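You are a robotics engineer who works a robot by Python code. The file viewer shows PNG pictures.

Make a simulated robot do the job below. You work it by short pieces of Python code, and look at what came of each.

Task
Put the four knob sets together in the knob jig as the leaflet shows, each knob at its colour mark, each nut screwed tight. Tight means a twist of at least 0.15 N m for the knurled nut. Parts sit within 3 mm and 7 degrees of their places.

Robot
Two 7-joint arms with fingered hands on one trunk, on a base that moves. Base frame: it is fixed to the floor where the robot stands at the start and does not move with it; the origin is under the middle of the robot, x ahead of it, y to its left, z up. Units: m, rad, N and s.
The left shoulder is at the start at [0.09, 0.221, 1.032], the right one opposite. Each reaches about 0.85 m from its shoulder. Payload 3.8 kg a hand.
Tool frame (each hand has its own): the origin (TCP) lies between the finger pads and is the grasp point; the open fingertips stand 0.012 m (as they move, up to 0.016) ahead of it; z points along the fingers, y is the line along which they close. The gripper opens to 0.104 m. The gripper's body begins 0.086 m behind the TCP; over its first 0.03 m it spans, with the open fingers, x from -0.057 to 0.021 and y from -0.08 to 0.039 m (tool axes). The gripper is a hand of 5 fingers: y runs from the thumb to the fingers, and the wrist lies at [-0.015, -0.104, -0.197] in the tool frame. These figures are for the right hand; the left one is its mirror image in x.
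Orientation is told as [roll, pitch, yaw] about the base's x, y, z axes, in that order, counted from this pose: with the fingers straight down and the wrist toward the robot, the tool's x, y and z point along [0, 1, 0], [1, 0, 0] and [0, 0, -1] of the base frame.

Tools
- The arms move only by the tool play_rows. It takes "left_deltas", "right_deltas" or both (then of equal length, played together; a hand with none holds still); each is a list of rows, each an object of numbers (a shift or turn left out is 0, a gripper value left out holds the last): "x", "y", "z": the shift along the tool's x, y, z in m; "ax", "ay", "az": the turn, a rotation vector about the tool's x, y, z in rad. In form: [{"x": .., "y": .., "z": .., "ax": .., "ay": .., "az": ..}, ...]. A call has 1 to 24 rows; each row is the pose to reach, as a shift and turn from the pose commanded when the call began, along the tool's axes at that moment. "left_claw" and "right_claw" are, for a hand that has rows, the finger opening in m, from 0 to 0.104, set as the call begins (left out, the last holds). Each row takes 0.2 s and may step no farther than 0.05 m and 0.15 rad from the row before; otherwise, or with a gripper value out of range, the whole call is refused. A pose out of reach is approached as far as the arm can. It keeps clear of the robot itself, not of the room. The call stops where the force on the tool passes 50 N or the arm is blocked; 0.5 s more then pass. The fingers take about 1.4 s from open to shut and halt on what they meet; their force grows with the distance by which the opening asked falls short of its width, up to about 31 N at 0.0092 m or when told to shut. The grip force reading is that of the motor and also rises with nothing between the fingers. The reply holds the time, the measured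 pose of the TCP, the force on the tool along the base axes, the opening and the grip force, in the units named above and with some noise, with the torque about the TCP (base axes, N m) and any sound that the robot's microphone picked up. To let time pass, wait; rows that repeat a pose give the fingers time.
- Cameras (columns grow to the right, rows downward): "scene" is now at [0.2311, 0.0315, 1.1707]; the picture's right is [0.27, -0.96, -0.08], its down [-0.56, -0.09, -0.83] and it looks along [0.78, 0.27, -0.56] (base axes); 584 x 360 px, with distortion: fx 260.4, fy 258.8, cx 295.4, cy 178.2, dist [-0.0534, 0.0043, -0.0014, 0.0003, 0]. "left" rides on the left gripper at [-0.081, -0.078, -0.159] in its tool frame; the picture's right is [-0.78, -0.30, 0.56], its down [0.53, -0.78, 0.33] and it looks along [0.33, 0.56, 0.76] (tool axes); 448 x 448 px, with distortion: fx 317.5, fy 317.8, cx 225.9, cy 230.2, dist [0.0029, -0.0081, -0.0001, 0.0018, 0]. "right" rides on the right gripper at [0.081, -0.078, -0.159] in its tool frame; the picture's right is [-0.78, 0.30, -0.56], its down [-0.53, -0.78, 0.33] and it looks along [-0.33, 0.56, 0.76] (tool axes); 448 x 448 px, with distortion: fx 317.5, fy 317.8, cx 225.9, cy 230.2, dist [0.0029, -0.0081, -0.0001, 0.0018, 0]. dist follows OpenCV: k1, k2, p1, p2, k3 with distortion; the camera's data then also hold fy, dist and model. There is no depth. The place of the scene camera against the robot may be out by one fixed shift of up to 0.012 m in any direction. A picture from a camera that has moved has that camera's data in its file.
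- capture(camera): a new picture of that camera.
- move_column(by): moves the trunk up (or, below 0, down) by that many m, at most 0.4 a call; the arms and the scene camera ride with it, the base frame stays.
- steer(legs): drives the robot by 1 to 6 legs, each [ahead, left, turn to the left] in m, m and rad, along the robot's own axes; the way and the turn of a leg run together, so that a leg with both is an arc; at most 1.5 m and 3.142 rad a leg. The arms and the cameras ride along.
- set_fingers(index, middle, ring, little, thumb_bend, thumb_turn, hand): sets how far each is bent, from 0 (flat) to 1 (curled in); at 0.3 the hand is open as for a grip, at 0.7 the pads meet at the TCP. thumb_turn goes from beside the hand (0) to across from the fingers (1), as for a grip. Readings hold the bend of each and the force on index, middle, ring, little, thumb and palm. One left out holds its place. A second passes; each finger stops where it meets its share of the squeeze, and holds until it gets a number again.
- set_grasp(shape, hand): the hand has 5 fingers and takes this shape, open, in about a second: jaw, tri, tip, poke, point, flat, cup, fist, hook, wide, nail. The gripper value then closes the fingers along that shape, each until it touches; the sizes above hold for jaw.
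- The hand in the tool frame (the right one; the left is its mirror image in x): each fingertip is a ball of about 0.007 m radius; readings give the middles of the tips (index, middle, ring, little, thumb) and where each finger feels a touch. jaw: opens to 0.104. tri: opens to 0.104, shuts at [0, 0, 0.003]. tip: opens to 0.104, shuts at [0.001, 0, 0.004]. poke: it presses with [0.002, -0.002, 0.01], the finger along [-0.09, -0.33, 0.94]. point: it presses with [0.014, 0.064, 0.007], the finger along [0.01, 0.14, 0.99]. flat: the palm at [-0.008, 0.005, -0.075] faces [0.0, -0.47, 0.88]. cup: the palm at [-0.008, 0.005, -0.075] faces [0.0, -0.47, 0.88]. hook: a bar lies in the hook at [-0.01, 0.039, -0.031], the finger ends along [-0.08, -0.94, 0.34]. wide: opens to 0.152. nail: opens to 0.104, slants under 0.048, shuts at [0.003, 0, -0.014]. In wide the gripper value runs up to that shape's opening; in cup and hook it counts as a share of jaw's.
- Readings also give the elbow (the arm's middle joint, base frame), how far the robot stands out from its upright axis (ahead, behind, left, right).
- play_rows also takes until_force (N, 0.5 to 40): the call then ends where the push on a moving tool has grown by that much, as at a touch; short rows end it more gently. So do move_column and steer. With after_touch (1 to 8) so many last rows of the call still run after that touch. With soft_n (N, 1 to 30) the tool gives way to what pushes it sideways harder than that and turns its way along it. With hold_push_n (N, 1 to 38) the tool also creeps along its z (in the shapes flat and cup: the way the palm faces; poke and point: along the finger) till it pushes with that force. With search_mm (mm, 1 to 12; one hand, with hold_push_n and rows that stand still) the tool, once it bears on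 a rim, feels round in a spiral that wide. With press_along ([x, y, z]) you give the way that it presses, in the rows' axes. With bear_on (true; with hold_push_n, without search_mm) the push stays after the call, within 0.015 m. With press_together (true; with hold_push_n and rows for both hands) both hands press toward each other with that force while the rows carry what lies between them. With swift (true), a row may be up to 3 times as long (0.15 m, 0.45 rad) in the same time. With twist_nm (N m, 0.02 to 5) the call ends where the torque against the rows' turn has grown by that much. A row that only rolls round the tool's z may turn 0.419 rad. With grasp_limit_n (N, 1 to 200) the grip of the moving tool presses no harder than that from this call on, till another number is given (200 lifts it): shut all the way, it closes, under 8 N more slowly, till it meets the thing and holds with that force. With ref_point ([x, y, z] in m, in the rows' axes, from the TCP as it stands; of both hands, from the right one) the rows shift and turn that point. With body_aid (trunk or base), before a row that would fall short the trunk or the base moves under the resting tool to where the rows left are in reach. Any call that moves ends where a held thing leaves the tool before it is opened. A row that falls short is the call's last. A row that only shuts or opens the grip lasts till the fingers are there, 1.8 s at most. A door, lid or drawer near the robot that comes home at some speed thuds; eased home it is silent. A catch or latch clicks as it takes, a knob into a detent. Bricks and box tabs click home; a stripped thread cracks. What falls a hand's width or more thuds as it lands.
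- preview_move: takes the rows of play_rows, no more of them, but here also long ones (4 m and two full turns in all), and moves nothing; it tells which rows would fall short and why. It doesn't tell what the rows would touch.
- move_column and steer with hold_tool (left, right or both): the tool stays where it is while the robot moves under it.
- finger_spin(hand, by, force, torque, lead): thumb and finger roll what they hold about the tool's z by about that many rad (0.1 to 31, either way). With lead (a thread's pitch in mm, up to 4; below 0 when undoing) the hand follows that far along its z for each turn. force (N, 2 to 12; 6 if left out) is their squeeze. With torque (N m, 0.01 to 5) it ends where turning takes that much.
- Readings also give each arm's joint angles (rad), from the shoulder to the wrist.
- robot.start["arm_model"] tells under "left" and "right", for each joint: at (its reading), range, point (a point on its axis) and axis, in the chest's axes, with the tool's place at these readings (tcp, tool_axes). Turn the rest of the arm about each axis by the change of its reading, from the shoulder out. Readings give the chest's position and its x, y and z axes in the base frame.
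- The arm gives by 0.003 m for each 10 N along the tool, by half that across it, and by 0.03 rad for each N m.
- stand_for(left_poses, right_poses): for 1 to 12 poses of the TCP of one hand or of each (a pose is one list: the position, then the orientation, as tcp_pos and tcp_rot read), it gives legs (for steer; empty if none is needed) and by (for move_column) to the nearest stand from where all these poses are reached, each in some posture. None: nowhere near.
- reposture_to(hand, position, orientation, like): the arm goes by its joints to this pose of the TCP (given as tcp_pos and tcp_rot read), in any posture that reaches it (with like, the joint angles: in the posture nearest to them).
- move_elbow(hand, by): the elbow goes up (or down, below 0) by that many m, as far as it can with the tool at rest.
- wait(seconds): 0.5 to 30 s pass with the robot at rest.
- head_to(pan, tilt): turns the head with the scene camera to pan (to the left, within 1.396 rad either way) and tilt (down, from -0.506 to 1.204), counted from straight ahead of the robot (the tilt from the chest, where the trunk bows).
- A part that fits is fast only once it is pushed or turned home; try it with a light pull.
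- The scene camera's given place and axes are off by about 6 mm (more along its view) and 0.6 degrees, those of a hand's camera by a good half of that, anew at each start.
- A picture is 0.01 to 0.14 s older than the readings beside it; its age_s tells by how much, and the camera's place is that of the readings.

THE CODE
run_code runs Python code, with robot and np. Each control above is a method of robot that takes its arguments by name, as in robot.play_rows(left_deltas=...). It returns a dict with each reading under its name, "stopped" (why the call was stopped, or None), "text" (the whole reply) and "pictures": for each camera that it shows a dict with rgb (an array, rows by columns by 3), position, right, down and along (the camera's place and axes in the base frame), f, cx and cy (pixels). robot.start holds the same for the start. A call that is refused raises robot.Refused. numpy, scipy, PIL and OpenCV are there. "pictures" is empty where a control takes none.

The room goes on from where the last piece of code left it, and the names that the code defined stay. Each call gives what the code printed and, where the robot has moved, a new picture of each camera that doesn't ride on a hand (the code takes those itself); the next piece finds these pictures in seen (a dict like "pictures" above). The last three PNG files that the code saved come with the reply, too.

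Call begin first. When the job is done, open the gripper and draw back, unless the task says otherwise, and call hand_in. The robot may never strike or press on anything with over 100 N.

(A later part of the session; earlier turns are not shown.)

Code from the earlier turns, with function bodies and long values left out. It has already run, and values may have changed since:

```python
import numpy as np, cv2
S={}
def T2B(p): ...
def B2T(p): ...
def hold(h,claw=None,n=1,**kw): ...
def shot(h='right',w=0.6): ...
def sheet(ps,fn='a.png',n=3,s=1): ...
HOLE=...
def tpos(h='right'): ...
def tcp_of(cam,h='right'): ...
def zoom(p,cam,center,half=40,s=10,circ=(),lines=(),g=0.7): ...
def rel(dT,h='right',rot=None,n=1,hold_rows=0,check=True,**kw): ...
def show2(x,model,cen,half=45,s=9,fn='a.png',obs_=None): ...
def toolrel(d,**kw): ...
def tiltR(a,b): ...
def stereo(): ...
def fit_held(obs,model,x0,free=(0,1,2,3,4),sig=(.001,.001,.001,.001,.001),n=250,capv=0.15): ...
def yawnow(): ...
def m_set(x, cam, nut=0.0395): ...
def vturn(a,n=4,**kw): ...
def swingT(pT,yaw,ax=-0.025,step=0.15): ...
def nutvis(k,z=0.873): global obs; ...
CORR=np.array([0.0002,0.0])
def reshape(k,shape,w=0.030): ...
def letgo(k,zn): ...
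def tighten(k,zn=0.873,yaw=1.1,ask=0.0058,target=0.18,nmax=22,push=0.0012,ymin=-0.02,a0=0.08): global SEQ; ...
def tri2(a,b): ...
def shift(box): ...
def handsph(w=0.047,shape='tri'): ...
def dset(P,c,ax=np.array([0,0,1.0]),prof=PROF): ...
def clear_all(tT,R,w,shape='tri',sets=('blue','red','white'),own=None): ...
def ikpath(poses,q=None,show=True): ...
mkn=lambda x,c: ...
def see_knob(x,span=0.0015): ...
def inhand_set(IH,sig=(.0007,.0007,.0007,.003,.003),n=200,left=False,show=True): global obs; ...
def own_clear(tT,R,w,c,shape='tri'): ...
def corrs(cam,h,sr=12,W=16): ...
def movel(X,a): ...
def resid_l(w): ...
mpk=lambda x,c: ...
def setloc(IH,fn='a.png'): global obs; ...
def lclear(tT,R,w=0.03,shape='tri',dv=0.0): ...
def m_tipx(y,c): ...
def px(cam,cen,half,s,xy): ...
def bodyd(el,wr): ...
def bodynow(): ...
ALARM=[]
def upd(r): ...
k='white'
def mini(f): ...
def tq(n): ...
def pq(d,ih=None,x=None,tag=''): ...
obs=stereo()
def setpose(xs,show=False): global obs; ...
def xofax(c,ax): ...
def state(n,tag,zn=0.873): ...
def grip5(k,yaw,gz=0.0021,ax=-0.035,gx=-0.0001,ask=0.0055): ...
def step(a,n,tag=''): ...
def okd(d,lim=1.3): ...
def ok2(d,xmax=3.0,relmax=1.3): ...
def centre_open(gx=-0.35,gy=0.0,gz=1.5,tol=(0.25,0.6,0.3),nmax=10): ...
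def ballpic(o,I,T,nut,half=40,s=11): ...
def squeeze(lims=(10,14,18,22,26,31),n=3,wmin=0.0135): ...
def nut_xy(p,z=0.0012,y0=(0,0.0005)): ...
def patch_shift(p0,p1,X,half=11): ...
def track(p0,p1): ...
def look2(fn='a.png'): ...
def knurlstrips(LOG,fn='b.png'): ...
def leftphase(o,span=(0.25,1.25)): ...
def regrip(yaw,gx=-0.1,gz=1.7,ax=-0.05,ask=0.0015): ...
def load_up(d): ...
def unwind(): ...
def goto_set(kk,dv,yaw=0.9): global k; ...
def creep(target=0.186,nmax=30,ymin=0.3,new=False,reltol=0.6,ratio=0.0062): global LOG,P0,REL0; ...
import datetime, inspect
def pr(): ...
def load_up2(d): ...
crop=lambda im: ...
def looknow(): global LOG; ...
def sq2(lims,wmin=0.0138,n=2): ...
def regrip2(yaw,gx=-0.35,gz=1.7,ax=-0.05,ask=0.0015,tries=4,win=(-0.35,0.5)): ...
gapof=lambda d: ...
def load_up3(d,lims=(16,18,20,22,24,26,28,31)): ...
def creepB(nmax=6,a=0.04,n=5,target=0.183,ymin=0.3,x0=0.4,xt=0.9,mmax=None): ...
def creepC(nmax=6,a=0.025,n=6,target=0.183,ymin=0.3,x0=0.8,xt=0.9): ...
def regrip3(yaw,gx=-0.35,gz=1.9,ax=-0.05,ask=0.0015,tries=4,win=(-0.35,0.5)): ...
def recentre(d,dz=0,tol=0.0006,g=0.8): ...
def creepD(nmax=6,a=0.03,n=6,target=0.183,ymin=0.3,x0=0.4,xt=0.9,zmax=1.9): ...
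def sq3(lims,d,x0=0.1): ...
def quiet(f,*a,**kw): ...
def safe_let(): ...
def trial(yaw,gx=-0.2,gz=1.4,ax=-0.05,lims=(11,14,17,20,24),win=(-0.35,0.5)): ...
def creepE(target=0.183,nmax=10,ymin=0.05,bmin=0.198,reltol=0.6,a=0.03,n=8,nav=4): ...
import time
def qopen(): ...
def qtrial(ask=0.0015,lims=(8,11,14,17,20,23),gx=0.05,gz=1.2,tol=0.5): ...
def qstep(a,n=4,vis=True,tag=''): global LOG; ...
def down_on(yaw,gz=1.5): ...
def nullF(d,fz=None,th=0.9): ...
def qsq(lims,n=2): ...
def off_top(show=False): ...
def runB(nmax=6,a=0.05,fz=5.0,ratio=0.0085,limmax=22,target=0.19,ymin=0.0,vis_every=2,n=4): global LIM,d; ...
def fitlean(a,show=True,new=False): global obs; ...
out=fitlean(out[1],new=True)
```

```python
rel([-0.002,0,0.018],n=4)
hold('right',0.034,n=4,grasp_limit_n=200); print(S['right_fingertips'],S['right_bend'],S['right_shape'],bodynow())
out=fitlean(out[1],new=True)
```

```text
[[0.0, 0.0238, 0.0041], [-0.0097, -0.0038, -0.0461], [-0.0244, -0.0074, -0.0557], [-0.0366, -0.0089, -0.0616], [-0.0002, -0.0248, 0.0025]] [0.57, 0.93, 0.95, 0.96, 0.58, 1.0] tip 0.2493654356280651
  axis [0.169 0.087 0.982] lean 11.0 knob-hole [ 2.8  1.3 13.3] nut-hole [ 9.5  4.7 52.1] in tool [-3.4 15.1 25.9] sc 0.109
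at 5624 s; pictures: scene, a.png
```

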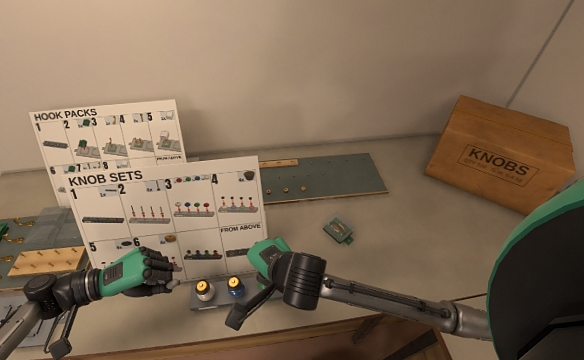

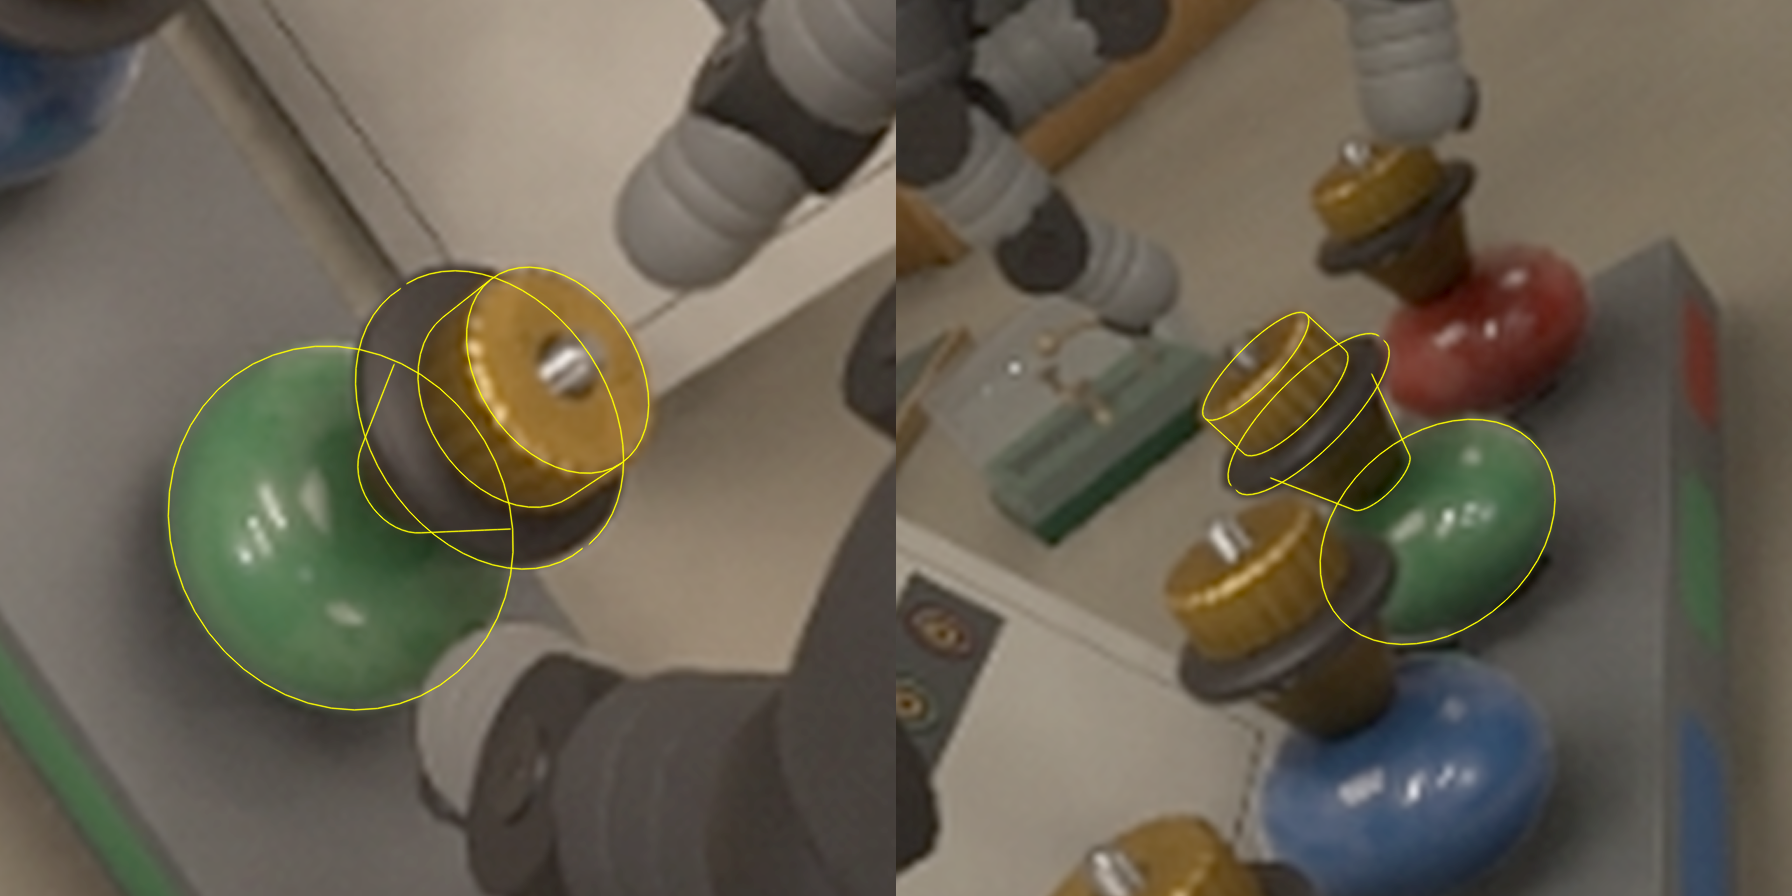

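```python
t0=time.time()
nt=out[2]
swingT(np.r_[nt[:2],0.897],1.8,ax=-0.05); print(S['right_joint angles'],S['right_force'],ALARM)
out=fitlean(out[1],new=True,show=False)
def tool_err(nt,want):
    t,R=tcp_of(obs[0][1]); return R.T@(T2B(nt)-t)-np.array(want)
e=tool_err(out[2],[0,0,0.012]); r=toolrel(e,n=4,until_force=2.5); print(r['stopped'])
out=fitlean(out[1],new=True,show=False)
e=tool_err(out[2],[0,0,0.002]); r=toolrel(e,n=4,until_force=2.5); print(r['stopped'])
out=fitlean(out[1],new=True); print(time.time()-t0)
```

```text
[0.515, 0.871, -1.072, 1.813, 1.417, -0.855, -0.911] [0.5, 0.2, 0.1] []
  axis [0.179 0.078 0.981] lean 11.3 knob-hole [ 2.7  1.7 13.2] nut-hole [ 9.8  4.8 52. ] in tool [-0.9 -1.2 23.9] sc 0.102
None
  axis [0.18  0.086 0.98 ] lean 11.5 knob-hole [ 2.7  1.9 13.4] nut-hole [ 9.9  5.2 52.1] in tool [-0.1 -0.5 12. ] sc 0.102
None
  axis [0.173 0.092 0.981] lean 11.3 knob-hole [ 3.   1.3 13.3] nut-hole [ 9.8  4.9 52. ] in tool [ 0.4 -0.   1.5] sc 0.101
30.158201456069946
at 5631 s; pictures: scene, a.png
```

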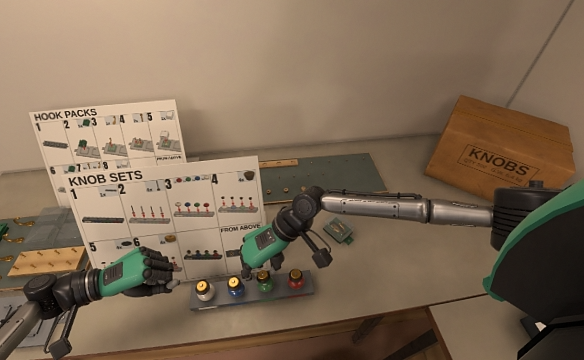

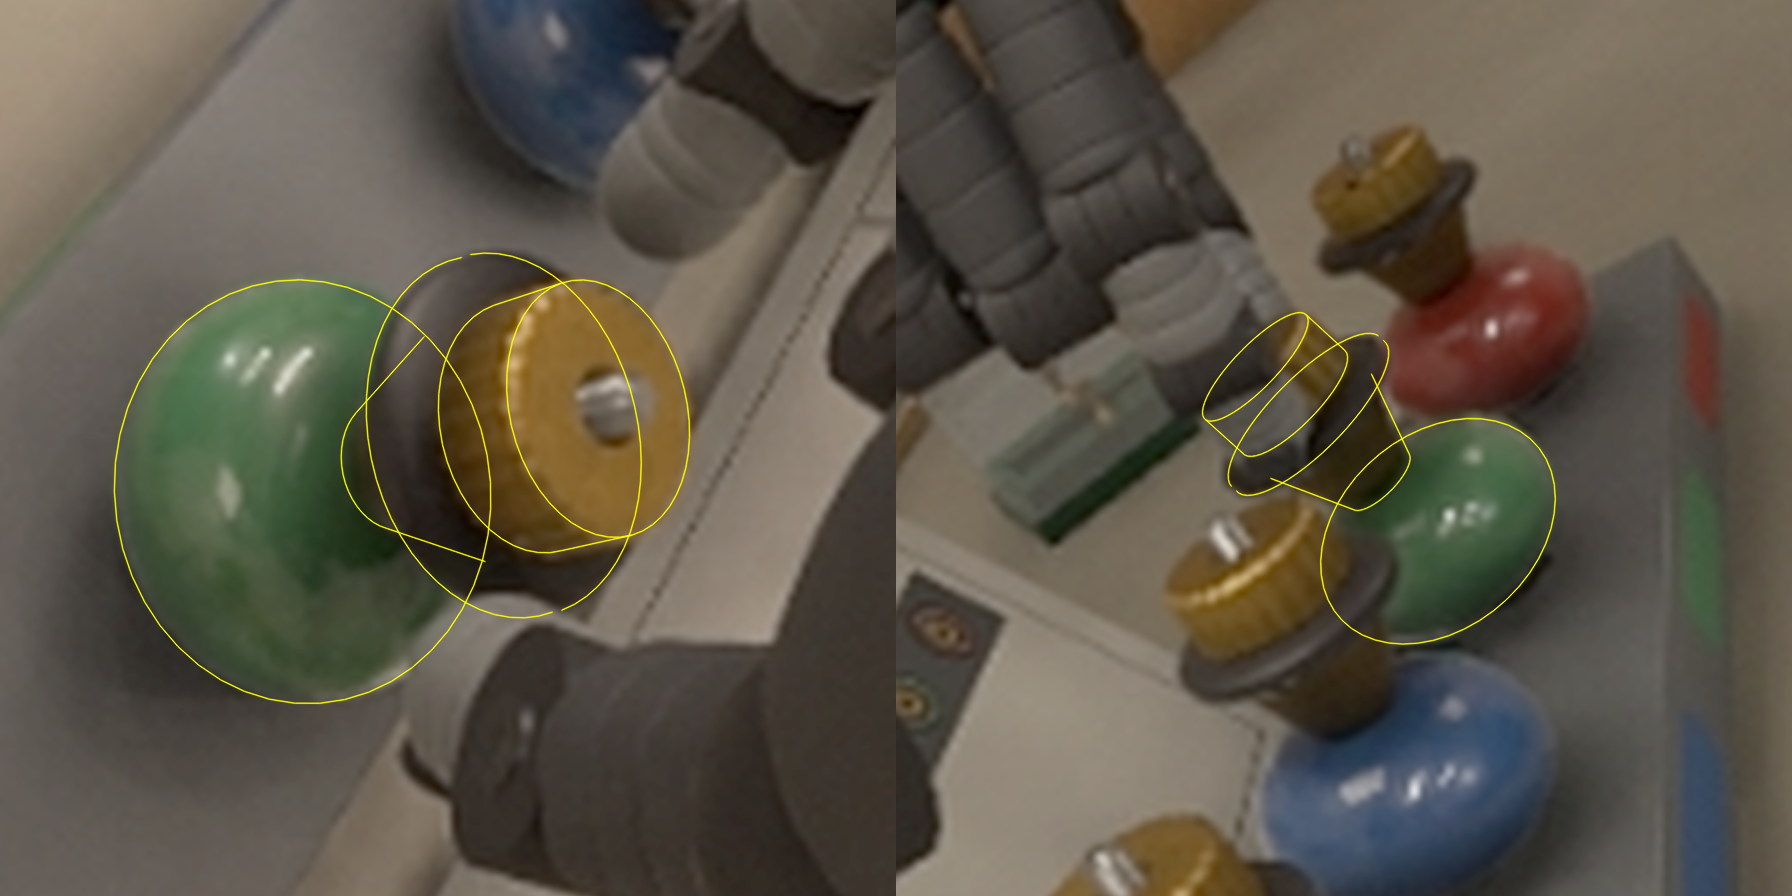

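```python
t0=time.time()
hold('right',0.0015,n=3,grasp_limit_n=5); d=tq(1); print(np.round(d['F'],1),np.round(d['f'],1),gapof(d),np.round(d['tp'],1).tolist())
assert min(d['f'])>2.5 and gapof(d)>26
mv=np.r_[HOLE[k][:2]+CORR-out[2][:2],0]
for i in range(3):
    rel(list(mv/3+[0,0,-0.0002]),n=3); d=tq(1); print(np.round(d['F'],1),np.round(d['f'],1),gapof(d))
    if np.linalg.norm(d['F'])>5: break
out=fitlean([0.02,0.01,1],new=True); print(time.time()-t0)
```

```text
[ 0.2 -0.2 -0.5] [4.6 5.2] 32.4 [[0.6, 11.4, 3.7], [1.0, -11.5, 3.7]]
[0.3 0.  0.7] [4.8 4.9] 32.4
[-0.3 -0.1  0.8] [4.6 4.9] 32.4
[-0.1  0.5  0.6] [4.9 5. ] 32.4
  axis [-0.013 -0.02   1.   ] lean 1.4 knob-hole [-0.7  0.6 12.8] nut-hole [-1.2 -0.2 52.3] in tool [1.9 0.5 1.5] sc 0.086
38.31979203224182
at 5638 s; pictures: scene, a.png
```

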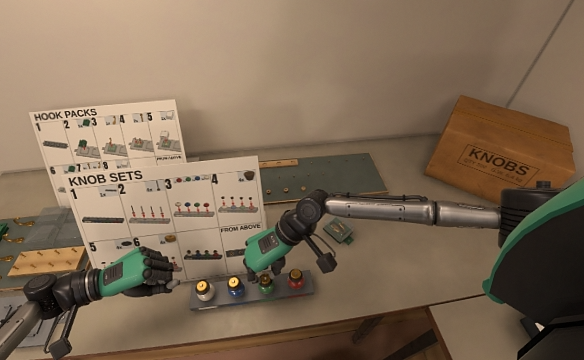

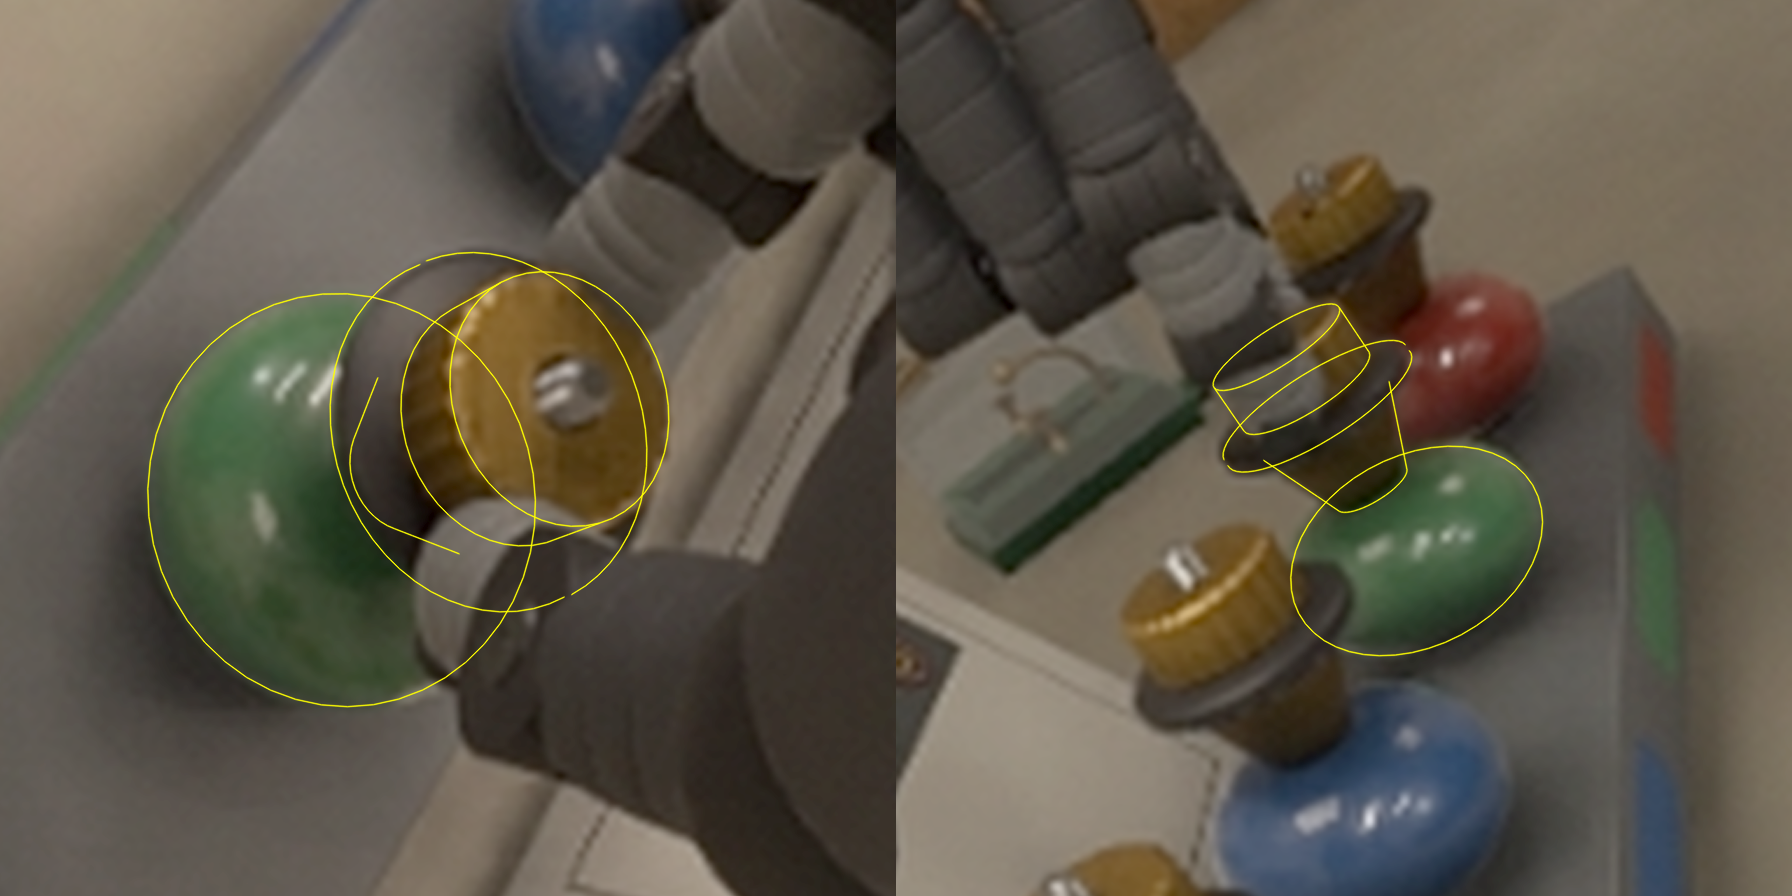

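```python
t0=time.time()
def upright():
    x,ih,sc=nutvis(k,0.873); off=np.linalg.norm(x[:2]-HOLE[k][:2])*1000
    assert off<1.8 and sc>0.085 and abs(x[2]-0.873)<0.0012 and not ALARM,('not upright',off,sc,x[2])
    return ih*1000
def recover(gx=-0.2,gz=2.6):
    F=tq(1)['F'][2]
    if F>9:
        rel([0,0,0.003],grasp_limit_n=5)
        for i in range(10):
            F=tq(1)['F']
            if F[2]<1.0: break
            rel([0,0,0.0025 if F[2]>5 else 0.0015],grasp_limit_n=3)
        rel([0,0,0.003]); hold('right',0.018,n=1,grasp_limit_n=200); hold('right',0.029,n=2)
    else:
        hold('right',None,n=1,grasp_limit_n=6); hold('right',0.029,n=2,grasp_limit_n=200)
    for t in range(3):
        e=upright()-[gx,-0.2,gz]
        if (np.abs(e)<[0.35,0.8,0.35]).all(): break
        r=toolrel(e*(0.85 if e[2]<3 else 1.0)/1000,n=3,until_force=3); assert not r['stopped']
def qt2(ask=0.0015,lims=(9,13,16,19,22,25)):
    hold('right',ask,n=3,grasp_limit_n=5); d=tq(1); x,ih,sc=nutvis(k,0.873); ih=ih*1000
    ph=leftphase(obs[1])[0]; tp0=d['tp']; T0=d['T']; w0=d['w']; res='A'; seq=[]
    if abs(ih[0]-0.05)>0.7: res='off'
    else:
      for lim in lims:
        hold('right',None,n=1,grasp_limit_n=lim); d=tq(1); seq.append('%d:%.0f/%.1f/%.0f/%.1f'%(lim,min(d['f']),gapof(d),d['w']*1000,d['F'][2]))
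        if gapof(d)<26.5: res='B'; break
        if min(d['fl'])<0.62*lim: res='capped'; break
    d['x']=x; d['ih']=ih; d['sc']=sc
    print(res,'yaw %.3f rel %.3f'%(yawnow(),(yawnow()-ph)%0.2618),'nut',np.round(ih,1),'tp',np.round(tp0,1).tolist(),'Tz',np.round(T0[:,2],1),'w %.1f'%(w0*1000),*seq)
    return res,d
recover()
for i in range(3):
    res,d=qt2(ask=0.0045)
    if res=='A': break
    hold('right',None,n=1,grasp_limit_n=6) if d['F'][2]<9 else None
    recover(); vturn(0.11,n=2)
print(res, time.time()-t0)
```

```text
A yaw 1.803 rel 0.057 nut [-0.1  0.1  2.6] tp [[0.9, 9.5, 3.9], [-1.5, -11.2, 3.4]] Tz [4.3 2.9] w 16.5 9:9/31.8/15/-0.2 13:12/31.8/14/0.1 16:16/30.6/15/0.1 19:17/29.8/14/0.1 22:21/29.8/14/-0.3 25:24/30.9/13/-0.1
A 62.599143266677856
at 5653 s; pictures: scene
```

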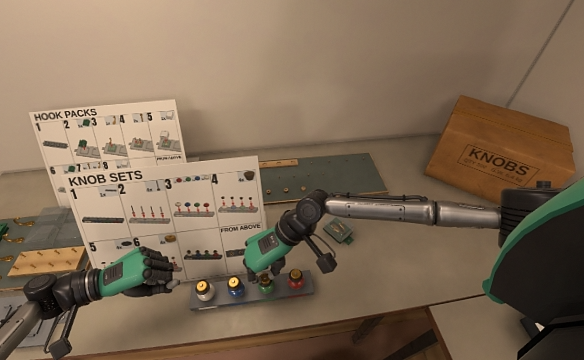

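```python
t0=time.time()
d=state(1,'now'); d=recentre(d,dz=-0.0005); LOG=[(k,yawnow(),d,obs)]
ok=True
for i in range(8):
    d=qstep(0.05,3,vis=False)
    if gapof(d)<26.5 or d['F'][2]>6: ok=False; break
    if d['m']>0.04: break
if ok:
    res,d=qsq((28,31)); d=state(2,'full'); print(res)
print(ok,time.time()-t0)
```

```text
now yaw 1.803 Mz 0.000(n1) Mxy [-0.02  0.02] F [-0.2  0.3 -0.2] f [23.6 23.7] I [-0.4 15.5  3.8] T [ -0.2 -15.4   1.7] tI [ 1.2 11.5  3.6] tT [ -0.1 -10.3   3. ] nut [0.1 0.6 2.5] [ 0.  -0.2] 0.8729
centre yaw 1.803 Mz -0.005(n2) Mxy [-0.    0.01] F [0.  0.1 0.2] f [23.7 23.7] I [-0.4 15.5  3.8] T [ -0.2 -15.4   1.7] tI [ 0.6 10.8  3.5] tT [ -0.2 -10.2   2.2] nut [0.1 0.6 2.5] [ 0.  -0.2] 0.8729
yaw 1.754 Mz 0.013 F [0.1 0.1 0.1] f [23.4 23.4] gap 28.9 tx [0.7 0.1] tz [4.2 2.8]
yaw 1.705 Mz -0.010 F [-0.1  0.1  0.1] f [23.4 23.3] gap 28.6 tx [ 0.7 -0.3] tz [3.7 3.2]
yaw 1.652 Mz -0.003 F [-0.2 -0.2  0.1] f [23.4 23.4] gap 28.6 tx [ 0.9 -0.4] tz [3.8 2.9]
yaw 1.603 Mz 0.023 F [ 0.3 -0.1  0. ] f [23.4 23.5] gap 28.6 tx [0.3 0.2] tz [4.  3.2]
yaw 1.557 Mz 0.020 F [-0.1  0.1  0.1] f [23.8 23.5] gap 28.7 tx [-0.3 -1.1] tz [3.8 3.1]
yaw 1.501 Mz 0.050 F [-0.6 -0.2 -0.2] f [24.1 24.2] gap 28.7 tx [ 0.3 -1.2] tz [4.  2.8]
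  28 N: f [26. 26.] gap 28.9 Mz 0.035 F [-0.2 -0.3 -0.1] tx [0.2 0. ] ty [11.1 -9.8] tz [3.8 3.2]
  31 N: f [26. 26.] gap 28.9 Mz 0.060 F [ 0.2 -0.1  0. ] tx [-0.2  0.1] ty [11.2 -9.4] tz [4.1 2.7]
full yaw 1.501 Mz 0.045(n2) Mxy [0.01 0.02] F [ 0.1 -0.   0. ] f [25.6 25.8] I [ 0.3 14.   3.9] T [ -0.3 -14.9   3.7] tI [-0.  11.   4.2] tT [  0.1 -10.2   3. ] nut [ 0.7 -0.1  1.3] [-0.8 -0.5] 0.8752
A
True 102.88626909255981
at 5674 s; pictures: scene
```

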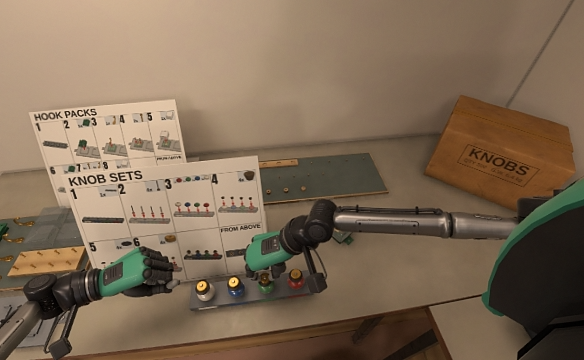

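```python
t0=time.time()
rel([0,0,-0.0005],n=1); d=state(2,'push')
if d['F'][2]<0.7:
    rel([0,0,-0.0005],n=1); d=state(2,'push')
assert abs(d['x'][2]-0.873)<0.0012 and gapof(d)>26.5
LOG=[(k,yawnow(),d,obs)]; P0=obs[0][0]; REL0=nut_xy(P0)[0][0]; print('rel0',REL0)
def creepF(target=0.183,nmax=10,ymin=0.05,bmin=0.2,reltol=0.6,a=0.06,n=4,nav=4,fz=1.5):
    global d
    f0=min(d['f'])
    for i in range(nmax):
        if yawnow()-a<ymin or bodynow()<bmin: return 'range',[round(float(l[2]['m']),3) for l in LOG[-nav:]]
        nullF(d,fz=fz,th=1.3)
        r=vturn(a,n=2); d=tq(n); m=d['m']; pr=shot(w=0); nn,fi,ft=track(P0,pr); rel_=nn[0]-(fi[0]+ft[0])/2
        d['x']=np.r_[HOLE[k][:2],0.873,0,0]; LOG.append((k,yawnow(),d,None))
        print('yaw %.3f Mz %.3f'%(yawnow(),m),'F',np.round(d['F'],1),'f',np.round(d['f'],1),'nut',np.round(nn,2),'dI',np.round(fi,2),'dT',np.round(ft,2),'rel %.2f'%rel_,'tz',np.round(d['tp'][:,2],1),'gap %.1f'%gapof(d),r['stopped'] or '')
        if abs(rel_-REL0)>reltol or abs(nn[0])>2.5 or min(d['fl'])<0.8*f0 or r['stopped'] or ALARM or gapof(d)<26.5: return 'drift',m
        last=[l[2]['m'] for l in LOG[-nav:]]
        if len(last)==nav and np.mean(last)>=target: return 'tight',np.mean(last)
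    return 'n',m
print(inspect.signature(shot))
print(creepF(target=0.135,nmax=7,nav=3)); print(time.time()-t0)
```

```text
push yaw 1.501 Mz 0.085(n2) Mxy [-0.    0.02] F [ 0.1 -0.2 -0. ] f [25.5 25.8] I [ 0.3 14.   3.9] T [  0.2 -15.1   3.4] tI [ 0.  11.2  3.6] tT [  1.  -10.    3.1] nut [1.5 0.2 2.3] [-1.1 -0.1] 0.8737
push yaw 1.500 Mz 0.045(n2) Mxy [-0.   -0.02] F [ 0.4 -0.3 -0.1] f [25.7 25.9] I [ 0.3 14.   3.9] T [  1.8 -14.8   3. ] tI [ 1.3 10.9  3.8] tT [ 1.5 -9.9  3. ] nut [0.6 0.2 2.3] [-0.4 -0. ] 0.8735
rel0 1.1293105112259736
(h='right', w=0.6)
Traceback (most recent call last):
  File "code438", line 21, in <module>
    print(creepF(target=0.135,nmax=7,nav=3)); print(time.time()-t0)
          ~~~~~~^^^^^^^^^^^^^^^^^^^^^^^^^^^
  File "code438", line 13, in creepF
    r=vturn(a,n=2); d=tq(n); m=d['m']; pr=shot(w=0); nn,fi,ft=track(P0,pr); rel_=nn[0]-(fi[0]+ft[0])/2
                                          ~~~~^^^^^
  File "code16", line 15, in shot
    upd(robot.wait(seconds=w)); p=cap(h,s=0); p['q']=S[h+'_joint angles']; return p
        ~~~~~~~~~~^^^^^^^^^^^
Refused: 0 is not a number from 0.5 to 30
at 5681 s; pictures: scene
```

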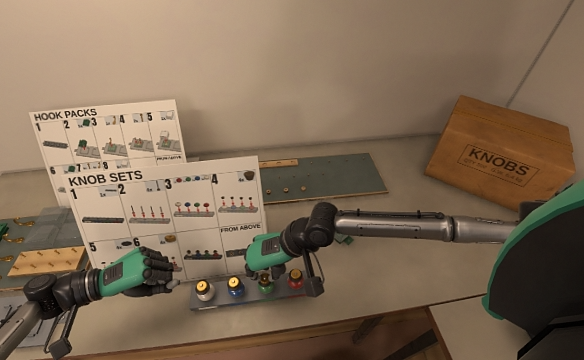

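```python
t0=time.time()
d=state(2,'now')
for i in range(3):
    if d['F'][2]>0.7: break
    rel([0,0,-0.0005],n=1); d=state(2,'push')
LOG=[(k,yawnow(),d,obs)]; P0=obs[0][0]; REL0=nut_xy(P0)[0][0]; print('rel0',REL0); look2(); print(time.time()-t0)
```

```text
now yaw 1.445 Mz 0.040(n2) Mxy [-0.02  0.  ] F [ 0.2 -0.3  0.1] f [26.6 26.7] I [ 0.3 14.   3.9] T [  0.  -15.    3.3] tI [-0.2 10.5  4. ] tT [  0.  -10.4   3. ] nut [0.  0.2 2.1] [-0.2  0.2] 0.8729
push yaw 1.445 Mz 0.020(n2) Mxy [-0.03  0.  ] F [ 0.2 -0.4  0.5] f [26.5 26.8] I [ 0.3 14.   3.9] T [  0.5 -15.    2.6] tI [-0.2 11.7  4.1] tT [  0.2 -10.3   2.9] nut [0.2 0.2 1.9] [-0.1  0.2] 0.8729
push yaw 1.445 Mz 0.020(n2) Mxy [-0.02  0.  ] F [ 0.1 -0.3  2.5] f [26.7 27.1] I [ 0.3 14.   3.9] T [  0.5 -15.    2.6] tI [ 0.  11.   3.8] tT [  0.5 -10.    3. ] nut [0.1 0.3 1.6] [0.  0.4] 0.8729
rel0 0.46547546365532916
33.61038780212402
at 5686 s; pictures: scene, a.png
```

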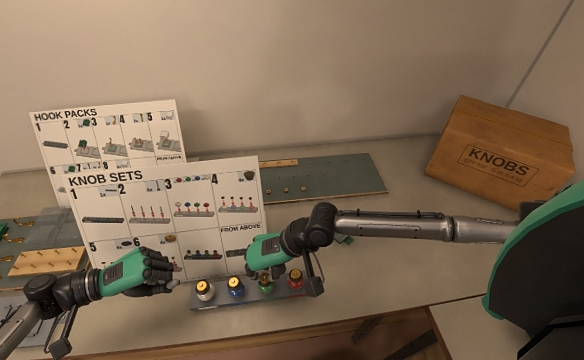

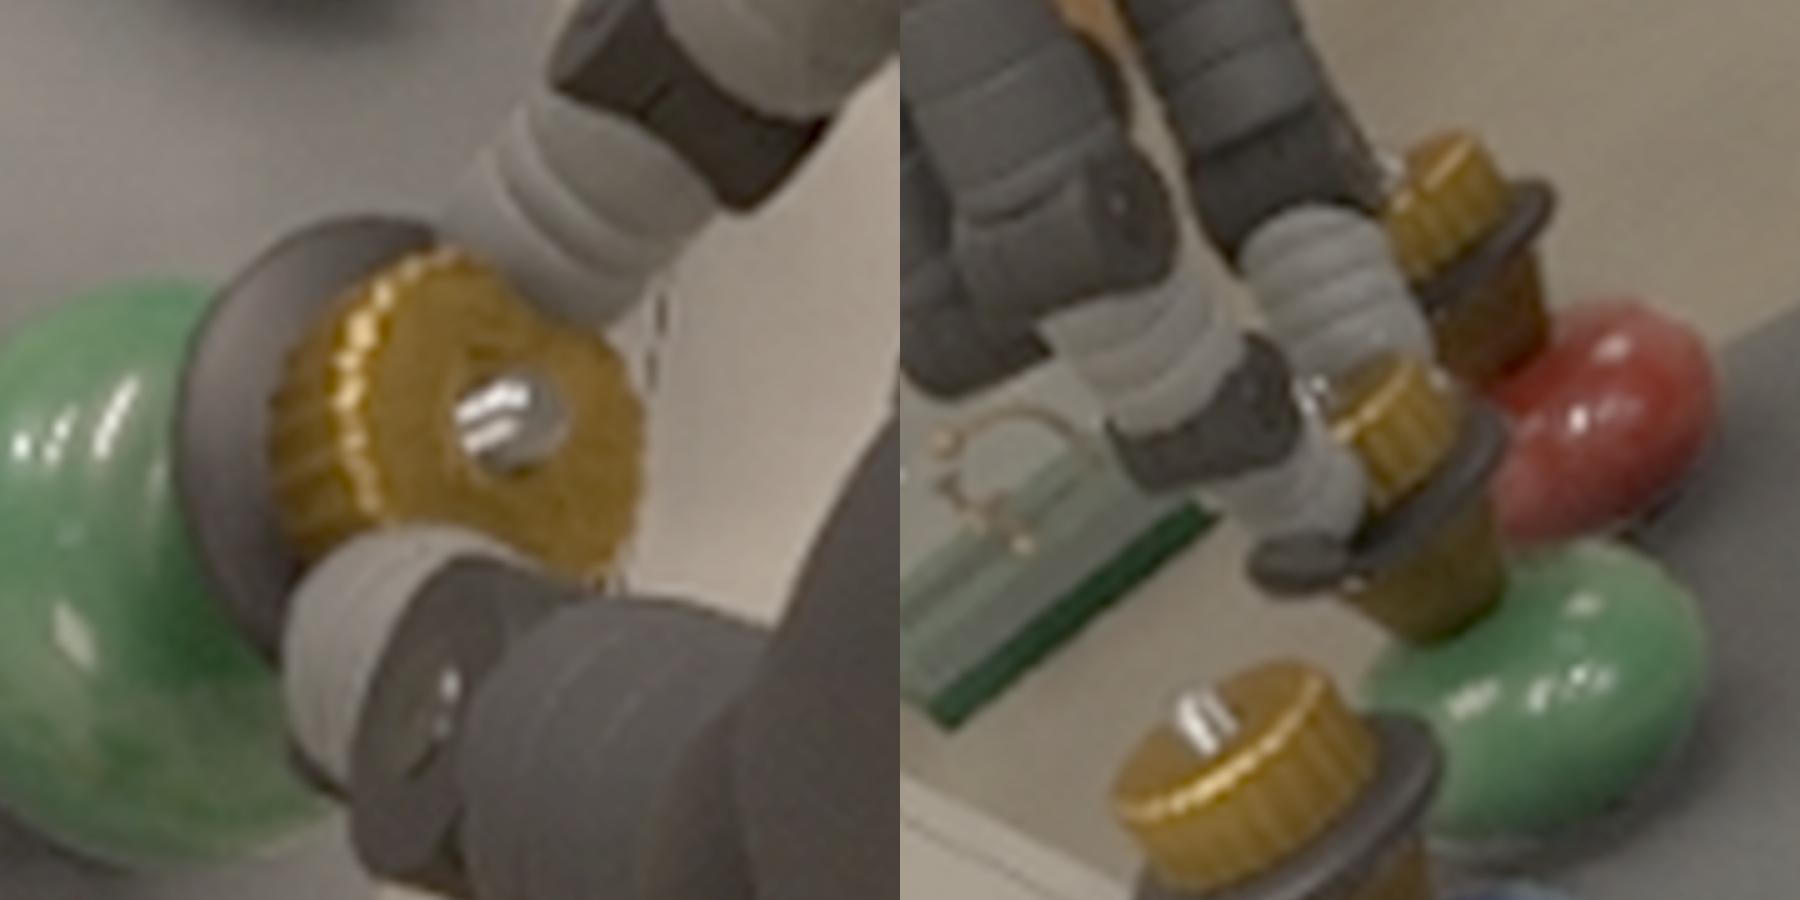

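```python
t0=time.time()
src=inspect.getsource(creepF).replace('shot(w=0)','shot(w=0.5)'); exec(src)
print(creepF(target=0.135,nmax=8,nav=3,n=3,fz=1.0)); print(time.time()-t0)
```

```text
yaw 1.384 Mz 0.067 F [ 0.  -0.5  2.7] f [26.7 27.1] nut [0.68 0.12] dI [ 0.06 -0.07] dT [ 0.5  -0.05] rel 0.40 tz [4. 3.] gap 28.5 
yaw 1.322 Mz 0.030 F [0.2 0.5 1.1] f [26.6 26.4] nut [0.47 0.04] dI [-0.    0.05] dT [-0.01  0.06] rel 0.48 tz [3.6 3. ] gap 28.1 
yaw 1.267 Mz 0.050 F [-0.4 -0.2  1.3] f [26.4 26.4] nut [0.57 0.19] dI [0.35 0.03] dT [-0.34  0.11] rel 0.56 tz [4.  3.2] gap 28.6 
yaw 1.205 Mz 0.090 F [ 0.7 -0.3  3. ] f [26.  26.2] nut [0.85 0.31] dI [ 0.64 -0.03] dT [ 0.56 -0.06] rel 0.25 tz [4.2 3.2] gap 27.1 
yaw 1.147 Mz 0.070 F [ 0.5 -0.1  1.1] f [25.7 25.7] nut [1.22 0.12] dI [ 0.74 -0.08] dT [ 0.87 -0.01] rel 0.42 tz [3.8 2.7] gap 28.2 
yaw 1.085 Mz 0.107 F [ 0.4 -0.2  1.5] f [25.8 26. ] nut [1.14 0.16] dI [ 0.74 -0.07] dT [ 0.74 -0.06] rel 0.40 tz [4.1 3.1] gap 28.2 
yaw 1.023 Mz 0.097 F [ 0.6 -0.2  0.9] f [26.  26.1] nut [0.78 0.1 ] dI [ 0.77 -0.06] dT [ 0.39 -0.06] rel 0.20 tz [3.9 3.2] gap 27.5 
yaw 0.967 Mz 0.083 F [ 0.5 -0.2  1.1] f [26. 26.] nut [ 1.22 -0.04] dI [ 0.12 -0.02] dT [ 1.58 -0.19] rel 0.37 tz [3.8 3. ] gap 28.8 
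('n', np.float64(0.08333333333333333))
108.96834015846252
at 5709 s; pictures: scene
```

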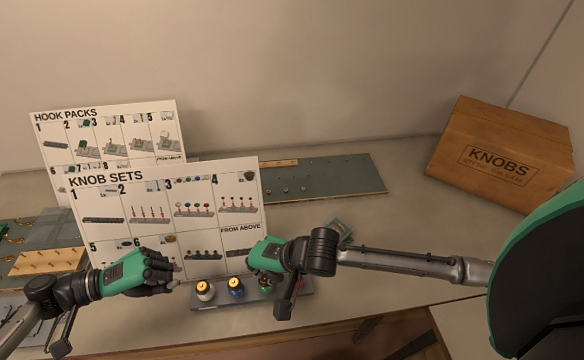

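```python
t0=time.time()
print(creepF(target=0.145,nmax=9,nav=3,n=3,fz=1.2)); print(bodynow(),time.time()-t0)
```

```text
yaw 0.907 Mz 0.100 F [-0.6 -0.1  1. ] f [26.3 26.9] nut [0.85 0.05] dI [0.1 0. ] dT [ 0.78 -0.12] rel 0.41 tz [3.6 3.2] gap 28.8 
yaw 0.843 Mz 0.097 F [-0.1 -0.   0.6] f [26.6 26.8] nut [0.42 0.29] dI [0.15 0.07] dT [-0.14 -0.11] rel 0.41 tz [4. 3.] gap 28.4 
yaw 0.786 Mz 0.097 F [-1.3  0.2  0.7] f [27.4 28. ] nut [ 0.25 -0.01] dI [0.17 0.06] dT [-0.77 -0.01] rel 0.55 tz [4.1 2.8] gap 29.1 
yaw 0.728 Mz 0.110 F [-0.1 -0.2  0.8] f [26.5 26.6] nut [0.7  0.33] dI [0.15 0.03] dT [ 0.25 -0.14] rel 0.50 tz [4. 3.] gap 28.2 
yaw 0.664 Mz 0.110 F [-0.6  0.3  0.6] f [27.4 27.5] nut [ 0.23 -0.09] dI [0.18 0.06] dT [-0.3  -0.17] rel 0.29 tz [4.5 2.9] gap 28.4 
yaw 0.605 Mz 0.133 F [-0.2 -0.3  0.6] f [27.  27.3] nut [0.93 0.02] dI [ 0.16 -0.02] dT [ 1.07 -0.32] rel 0.32 tz [3.9 2.9] gap 29.1 
yaw 0.547 Mz 0.120 F [0.  0.1 0.8] f [26.9 27. ] nut [ 0.55 -0.22] dI [0.17 0.01] dT [ 0.25 -0.25] rel 0.35 tz [4.  2.9] gap 29.1 
yaw 0.482 Mz 0.140 F [-0.3  1.   0.6] f [27.7 27.8] nut [ 0.34 -0.17] dI [0.31 0.03] dT [-0.26 -0.24] rel 0.32 tz [4.  3.4] gap 29.5 
yaw 0.427 Mz 0.140 F [-0.  -0.1  0.8] f [26.9 27. ] nut [ 0.58 -0.16] dI [0.49 0.02] dT [ 0.05 -0.14] rel 0.31 tz [3.9 3. ] gap 29.2 
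('n', np.float64(0.13999999999999999))
0.24632658861962983 116.36030912399292
at 5734 s; pictures: scene
```

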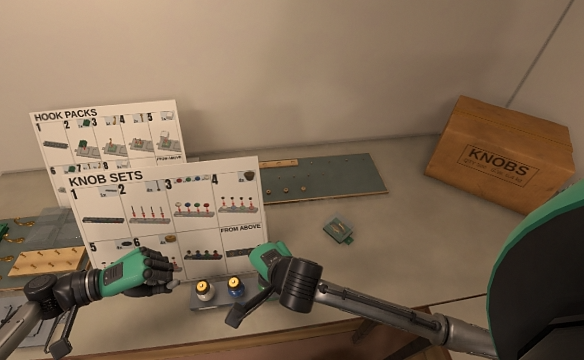

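```python
t0=time.time()
hold('right',0.001,n=1,grasp_limit_n=28.5); d=tq(2); print(np.round(d['f'],1),gapof(d),d['m'],np.round(d['F'],1),np.round(d['tp'],1).tolist())
if gapof(d)>26.5 and min(d['f'])>24:
    res,d=qsq((31,)); nn,fi,ft=track(P0,shot(w=0.5)); print(res,nn,fi,ft,nn[0]-(fi[0]+ft[0])/2,REL0)
print(time.time()-t0)
```

```text
[46.  39.9] 19.0 -0.03 [-0.2 -2.6 14.5] [[-0.4, 9.2, 10.0], [1.1, -11.4, 9.1]]
7.497135162353516
at 5736 s; pictures: scene
```

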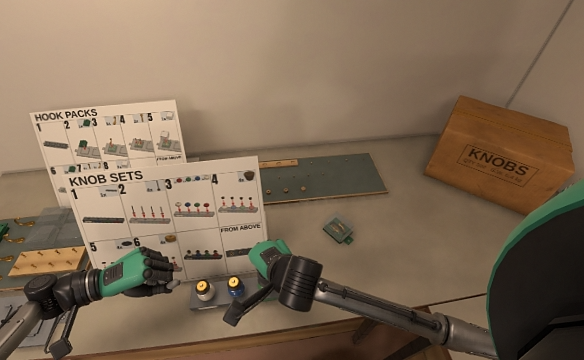

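```python
t0=time.time()
hold('right',None,n=1,grasp_limit_n=8)
rel([0,0,0.003],grasp_limit_n=5)
for i in range(10):
    F=tq(1)['F']; print(np.round(F,1),end=' ')
    if F[2]<1.0: break
    rel([0,0,0.0025 if F[2]>5 else 0.0015],grasp_limit_n=3)
rel([0,0,0.003]); hold('right',0.018,n=1,grasp_limit_n=200); hold('right',0.029,n=2)
print(upright())
swingT(np.r_[HOLE[k][:2]+CORR,0.889],1.5,ax=-0.05); print(upright(),ALARM,time.time()-t0)
```

```text
[-1.4 -1.7 11.1] [-0.3  0.3  5.8] [-0.7  0.5  2.8] [-0.   0.5  1. ] [-0.1464 -0.6668 14.0509]
[ 0.0568 -0.8475 17.4844] [] 48.1283860206604
at 5747 s; pictures: scene
```

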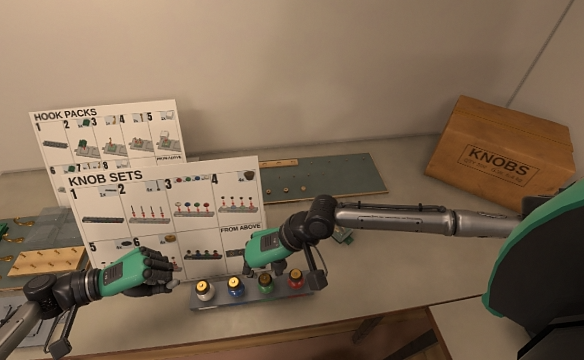

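```python
t0=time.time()
def centre(gx=-0.2,gz=2.6):
    for t in range(5):
        e=upright()-[gx,-0.2,gz]
        if (np.abs(e)<[0.35,0.8,0.35]).all(): break
        r=toolrel(e*(0.85 if e[2]<3 else 1.0)/1000,n=3,until_force=3); assert not r['stopped']
centre()
for i in range(3):
    res,d=qt2(ask=0.003)
    if res=='A': break
    hold('right',None,n=1,grasp_limit_n=6) if d['F'][2]<9 else None
    recover(); vturn(-0.09,n=2); centre()
print(res,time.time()-t0,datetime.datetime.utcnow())
```

```text
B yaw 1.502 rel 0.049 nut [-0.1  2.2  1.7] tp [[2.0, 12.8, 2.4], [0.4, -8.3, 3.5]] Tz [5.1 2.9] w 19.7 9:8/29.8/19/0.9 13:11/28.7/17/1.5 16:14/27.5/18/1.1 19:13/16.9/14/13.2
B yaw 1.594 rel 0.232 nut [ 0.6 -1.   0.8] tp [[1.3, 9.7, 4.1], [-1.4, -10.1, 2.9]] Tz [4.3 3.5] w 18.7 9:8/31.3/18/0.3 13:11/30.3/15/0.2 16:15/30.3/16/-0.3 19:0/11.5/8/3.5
Traceback (most recent call last):
  File "code444", line 12, in <module>
    recover(); vturn(-0.09,n=2); centre()
    ~~~~~~~^^
  File "code436", line 18, in recover
    e=upright()-[gx,-0.2,gz]
      ~~~~~~~^^
  File "code436", line 4, in upright
    assert off<1.8 and sc>0.085 and abs(x[2]-0.873)<0.0012 and not ALARM,('not upright',off,sc,x[2])
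           ^^^^^^^^^^^^^^^^^^^^^^^^^^^^^^^^^^^^^^^^^^^^^^^^^^^^^^^^^^^^^
AssertionError: ('not upright', np.float64(3.1123899781932565), np.float64(0.08623623727458334), np.float64(0.8750022656389984))
at 5782 s; pictures: scene
```

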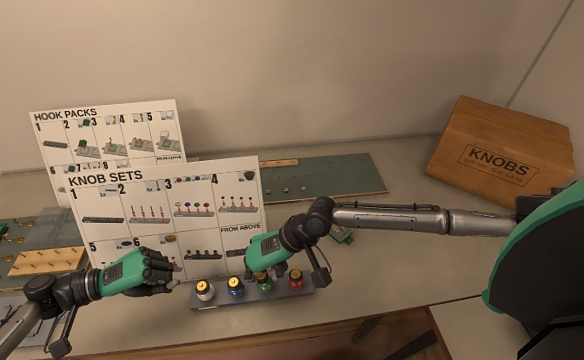

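```python
d=tq(1); print(d['F'],S['right_finger forces'],S['right_fingertips'],ALARM,tpos())
o=stereo()
sheet([zoom(p,c,T2B(np.r_[HOLE[k][:2],0.85]),half=90,s=5,g=0.6) for p,c,m in o],'a.png',n=2)
```

```text
[-0.27 -0.02 -0.29] [0.2, 0.0, 0.1, 0.1, 0.0, 0.0] [[-0.0002, 0.023, 0.004], [-0.0094, -0.0039, -0.0472], [-0.025, -0.0068, -0.0559], [-0.0362, -0.0079, -0.0612], [0.0006, -0.0218, 0.0031]] [] [ 0.724  -0.2362  0.8769]
at 5783 s; pictures: scene, a.png
```

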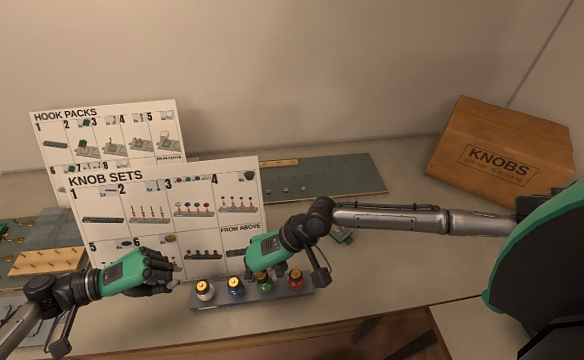

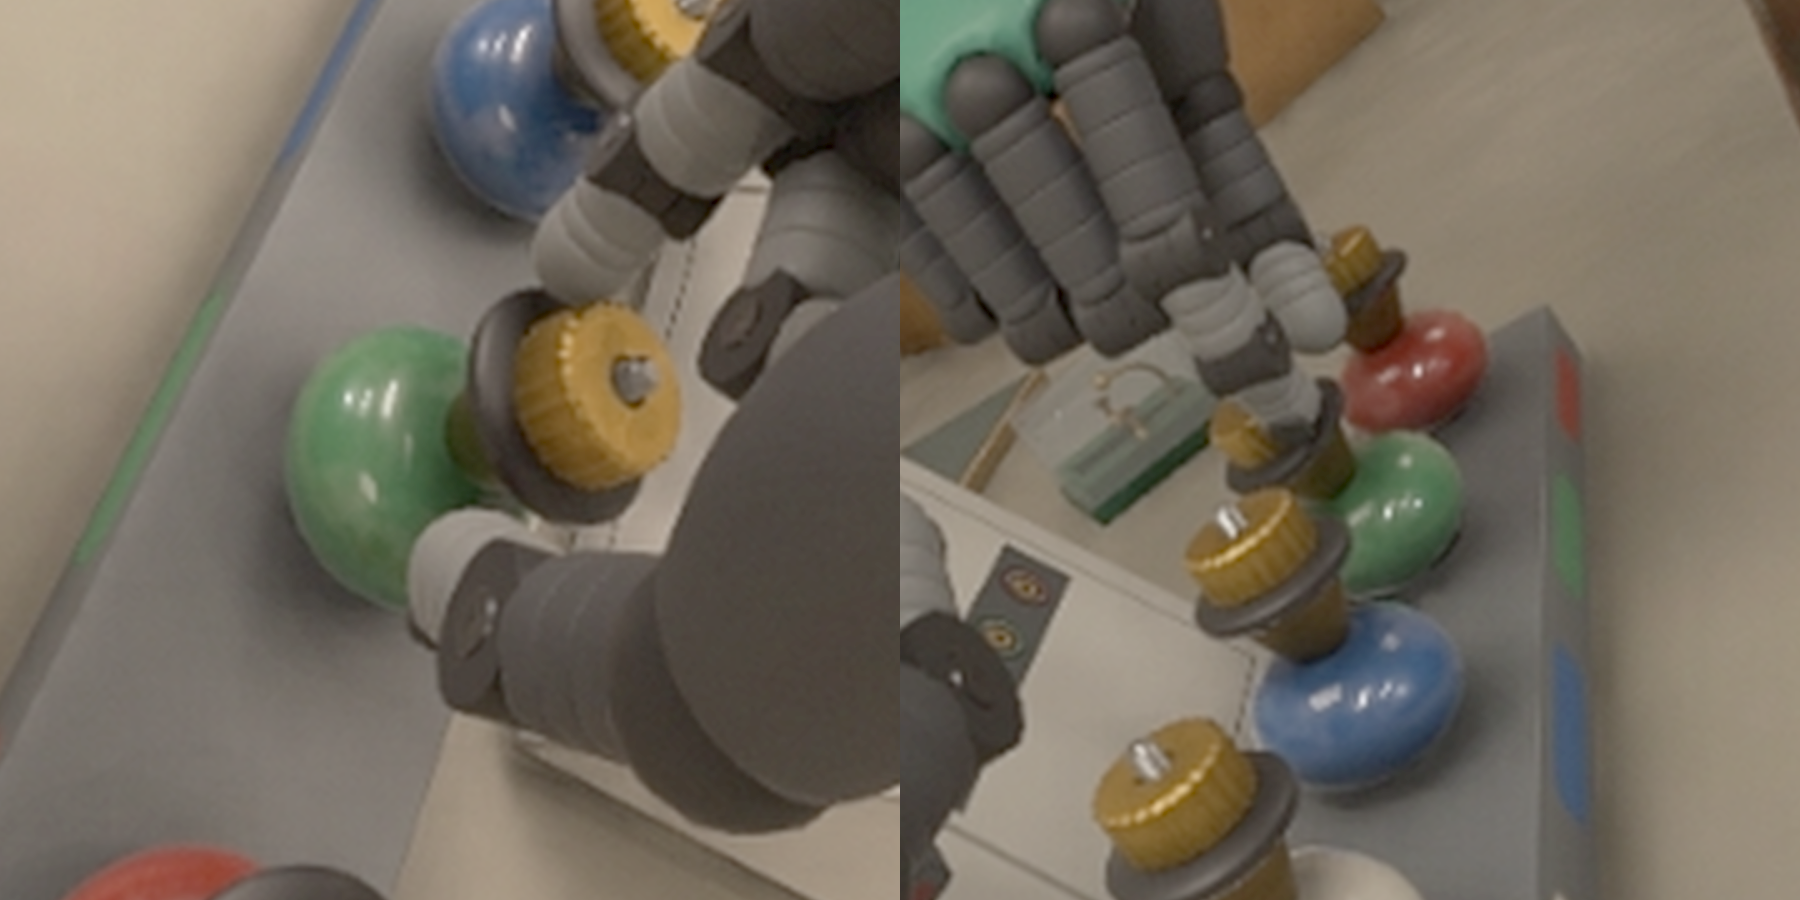

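```python
t0=time.time()
out=fitlean([0.19,0.03,0.98],new=True,show=False)
hold('right',0.034,n=1)
e=tool_err(out[2],[0,0,0.002]); print(e*1000); r=toolrel(e,n=5,until_force=2.5); print(r['stopped'])
out=fitlean(out[1],new=True); print(time.time()-t0)
```

```text
axis [0.185 0.077 0.98 ] lean 11.6 knob-hole [ 1.6  5.4 13.4] nut-hole [ 8.9  8.4 52.1] in tool [-12.    9.    4.8] sc 0.079
[-11.9529   8.9516   2.7504]
None
  axis [0.201 0.152 0.968] lean 14.6 knob-hole [ 1.4  3.1 13.3] nut-hole [ 9.3  9.1 51.6] in tool [ 0.7 -0.3  0.5] sc 0.094
26.454008102416992
at 5786 s; pictures: scene, a.png
```

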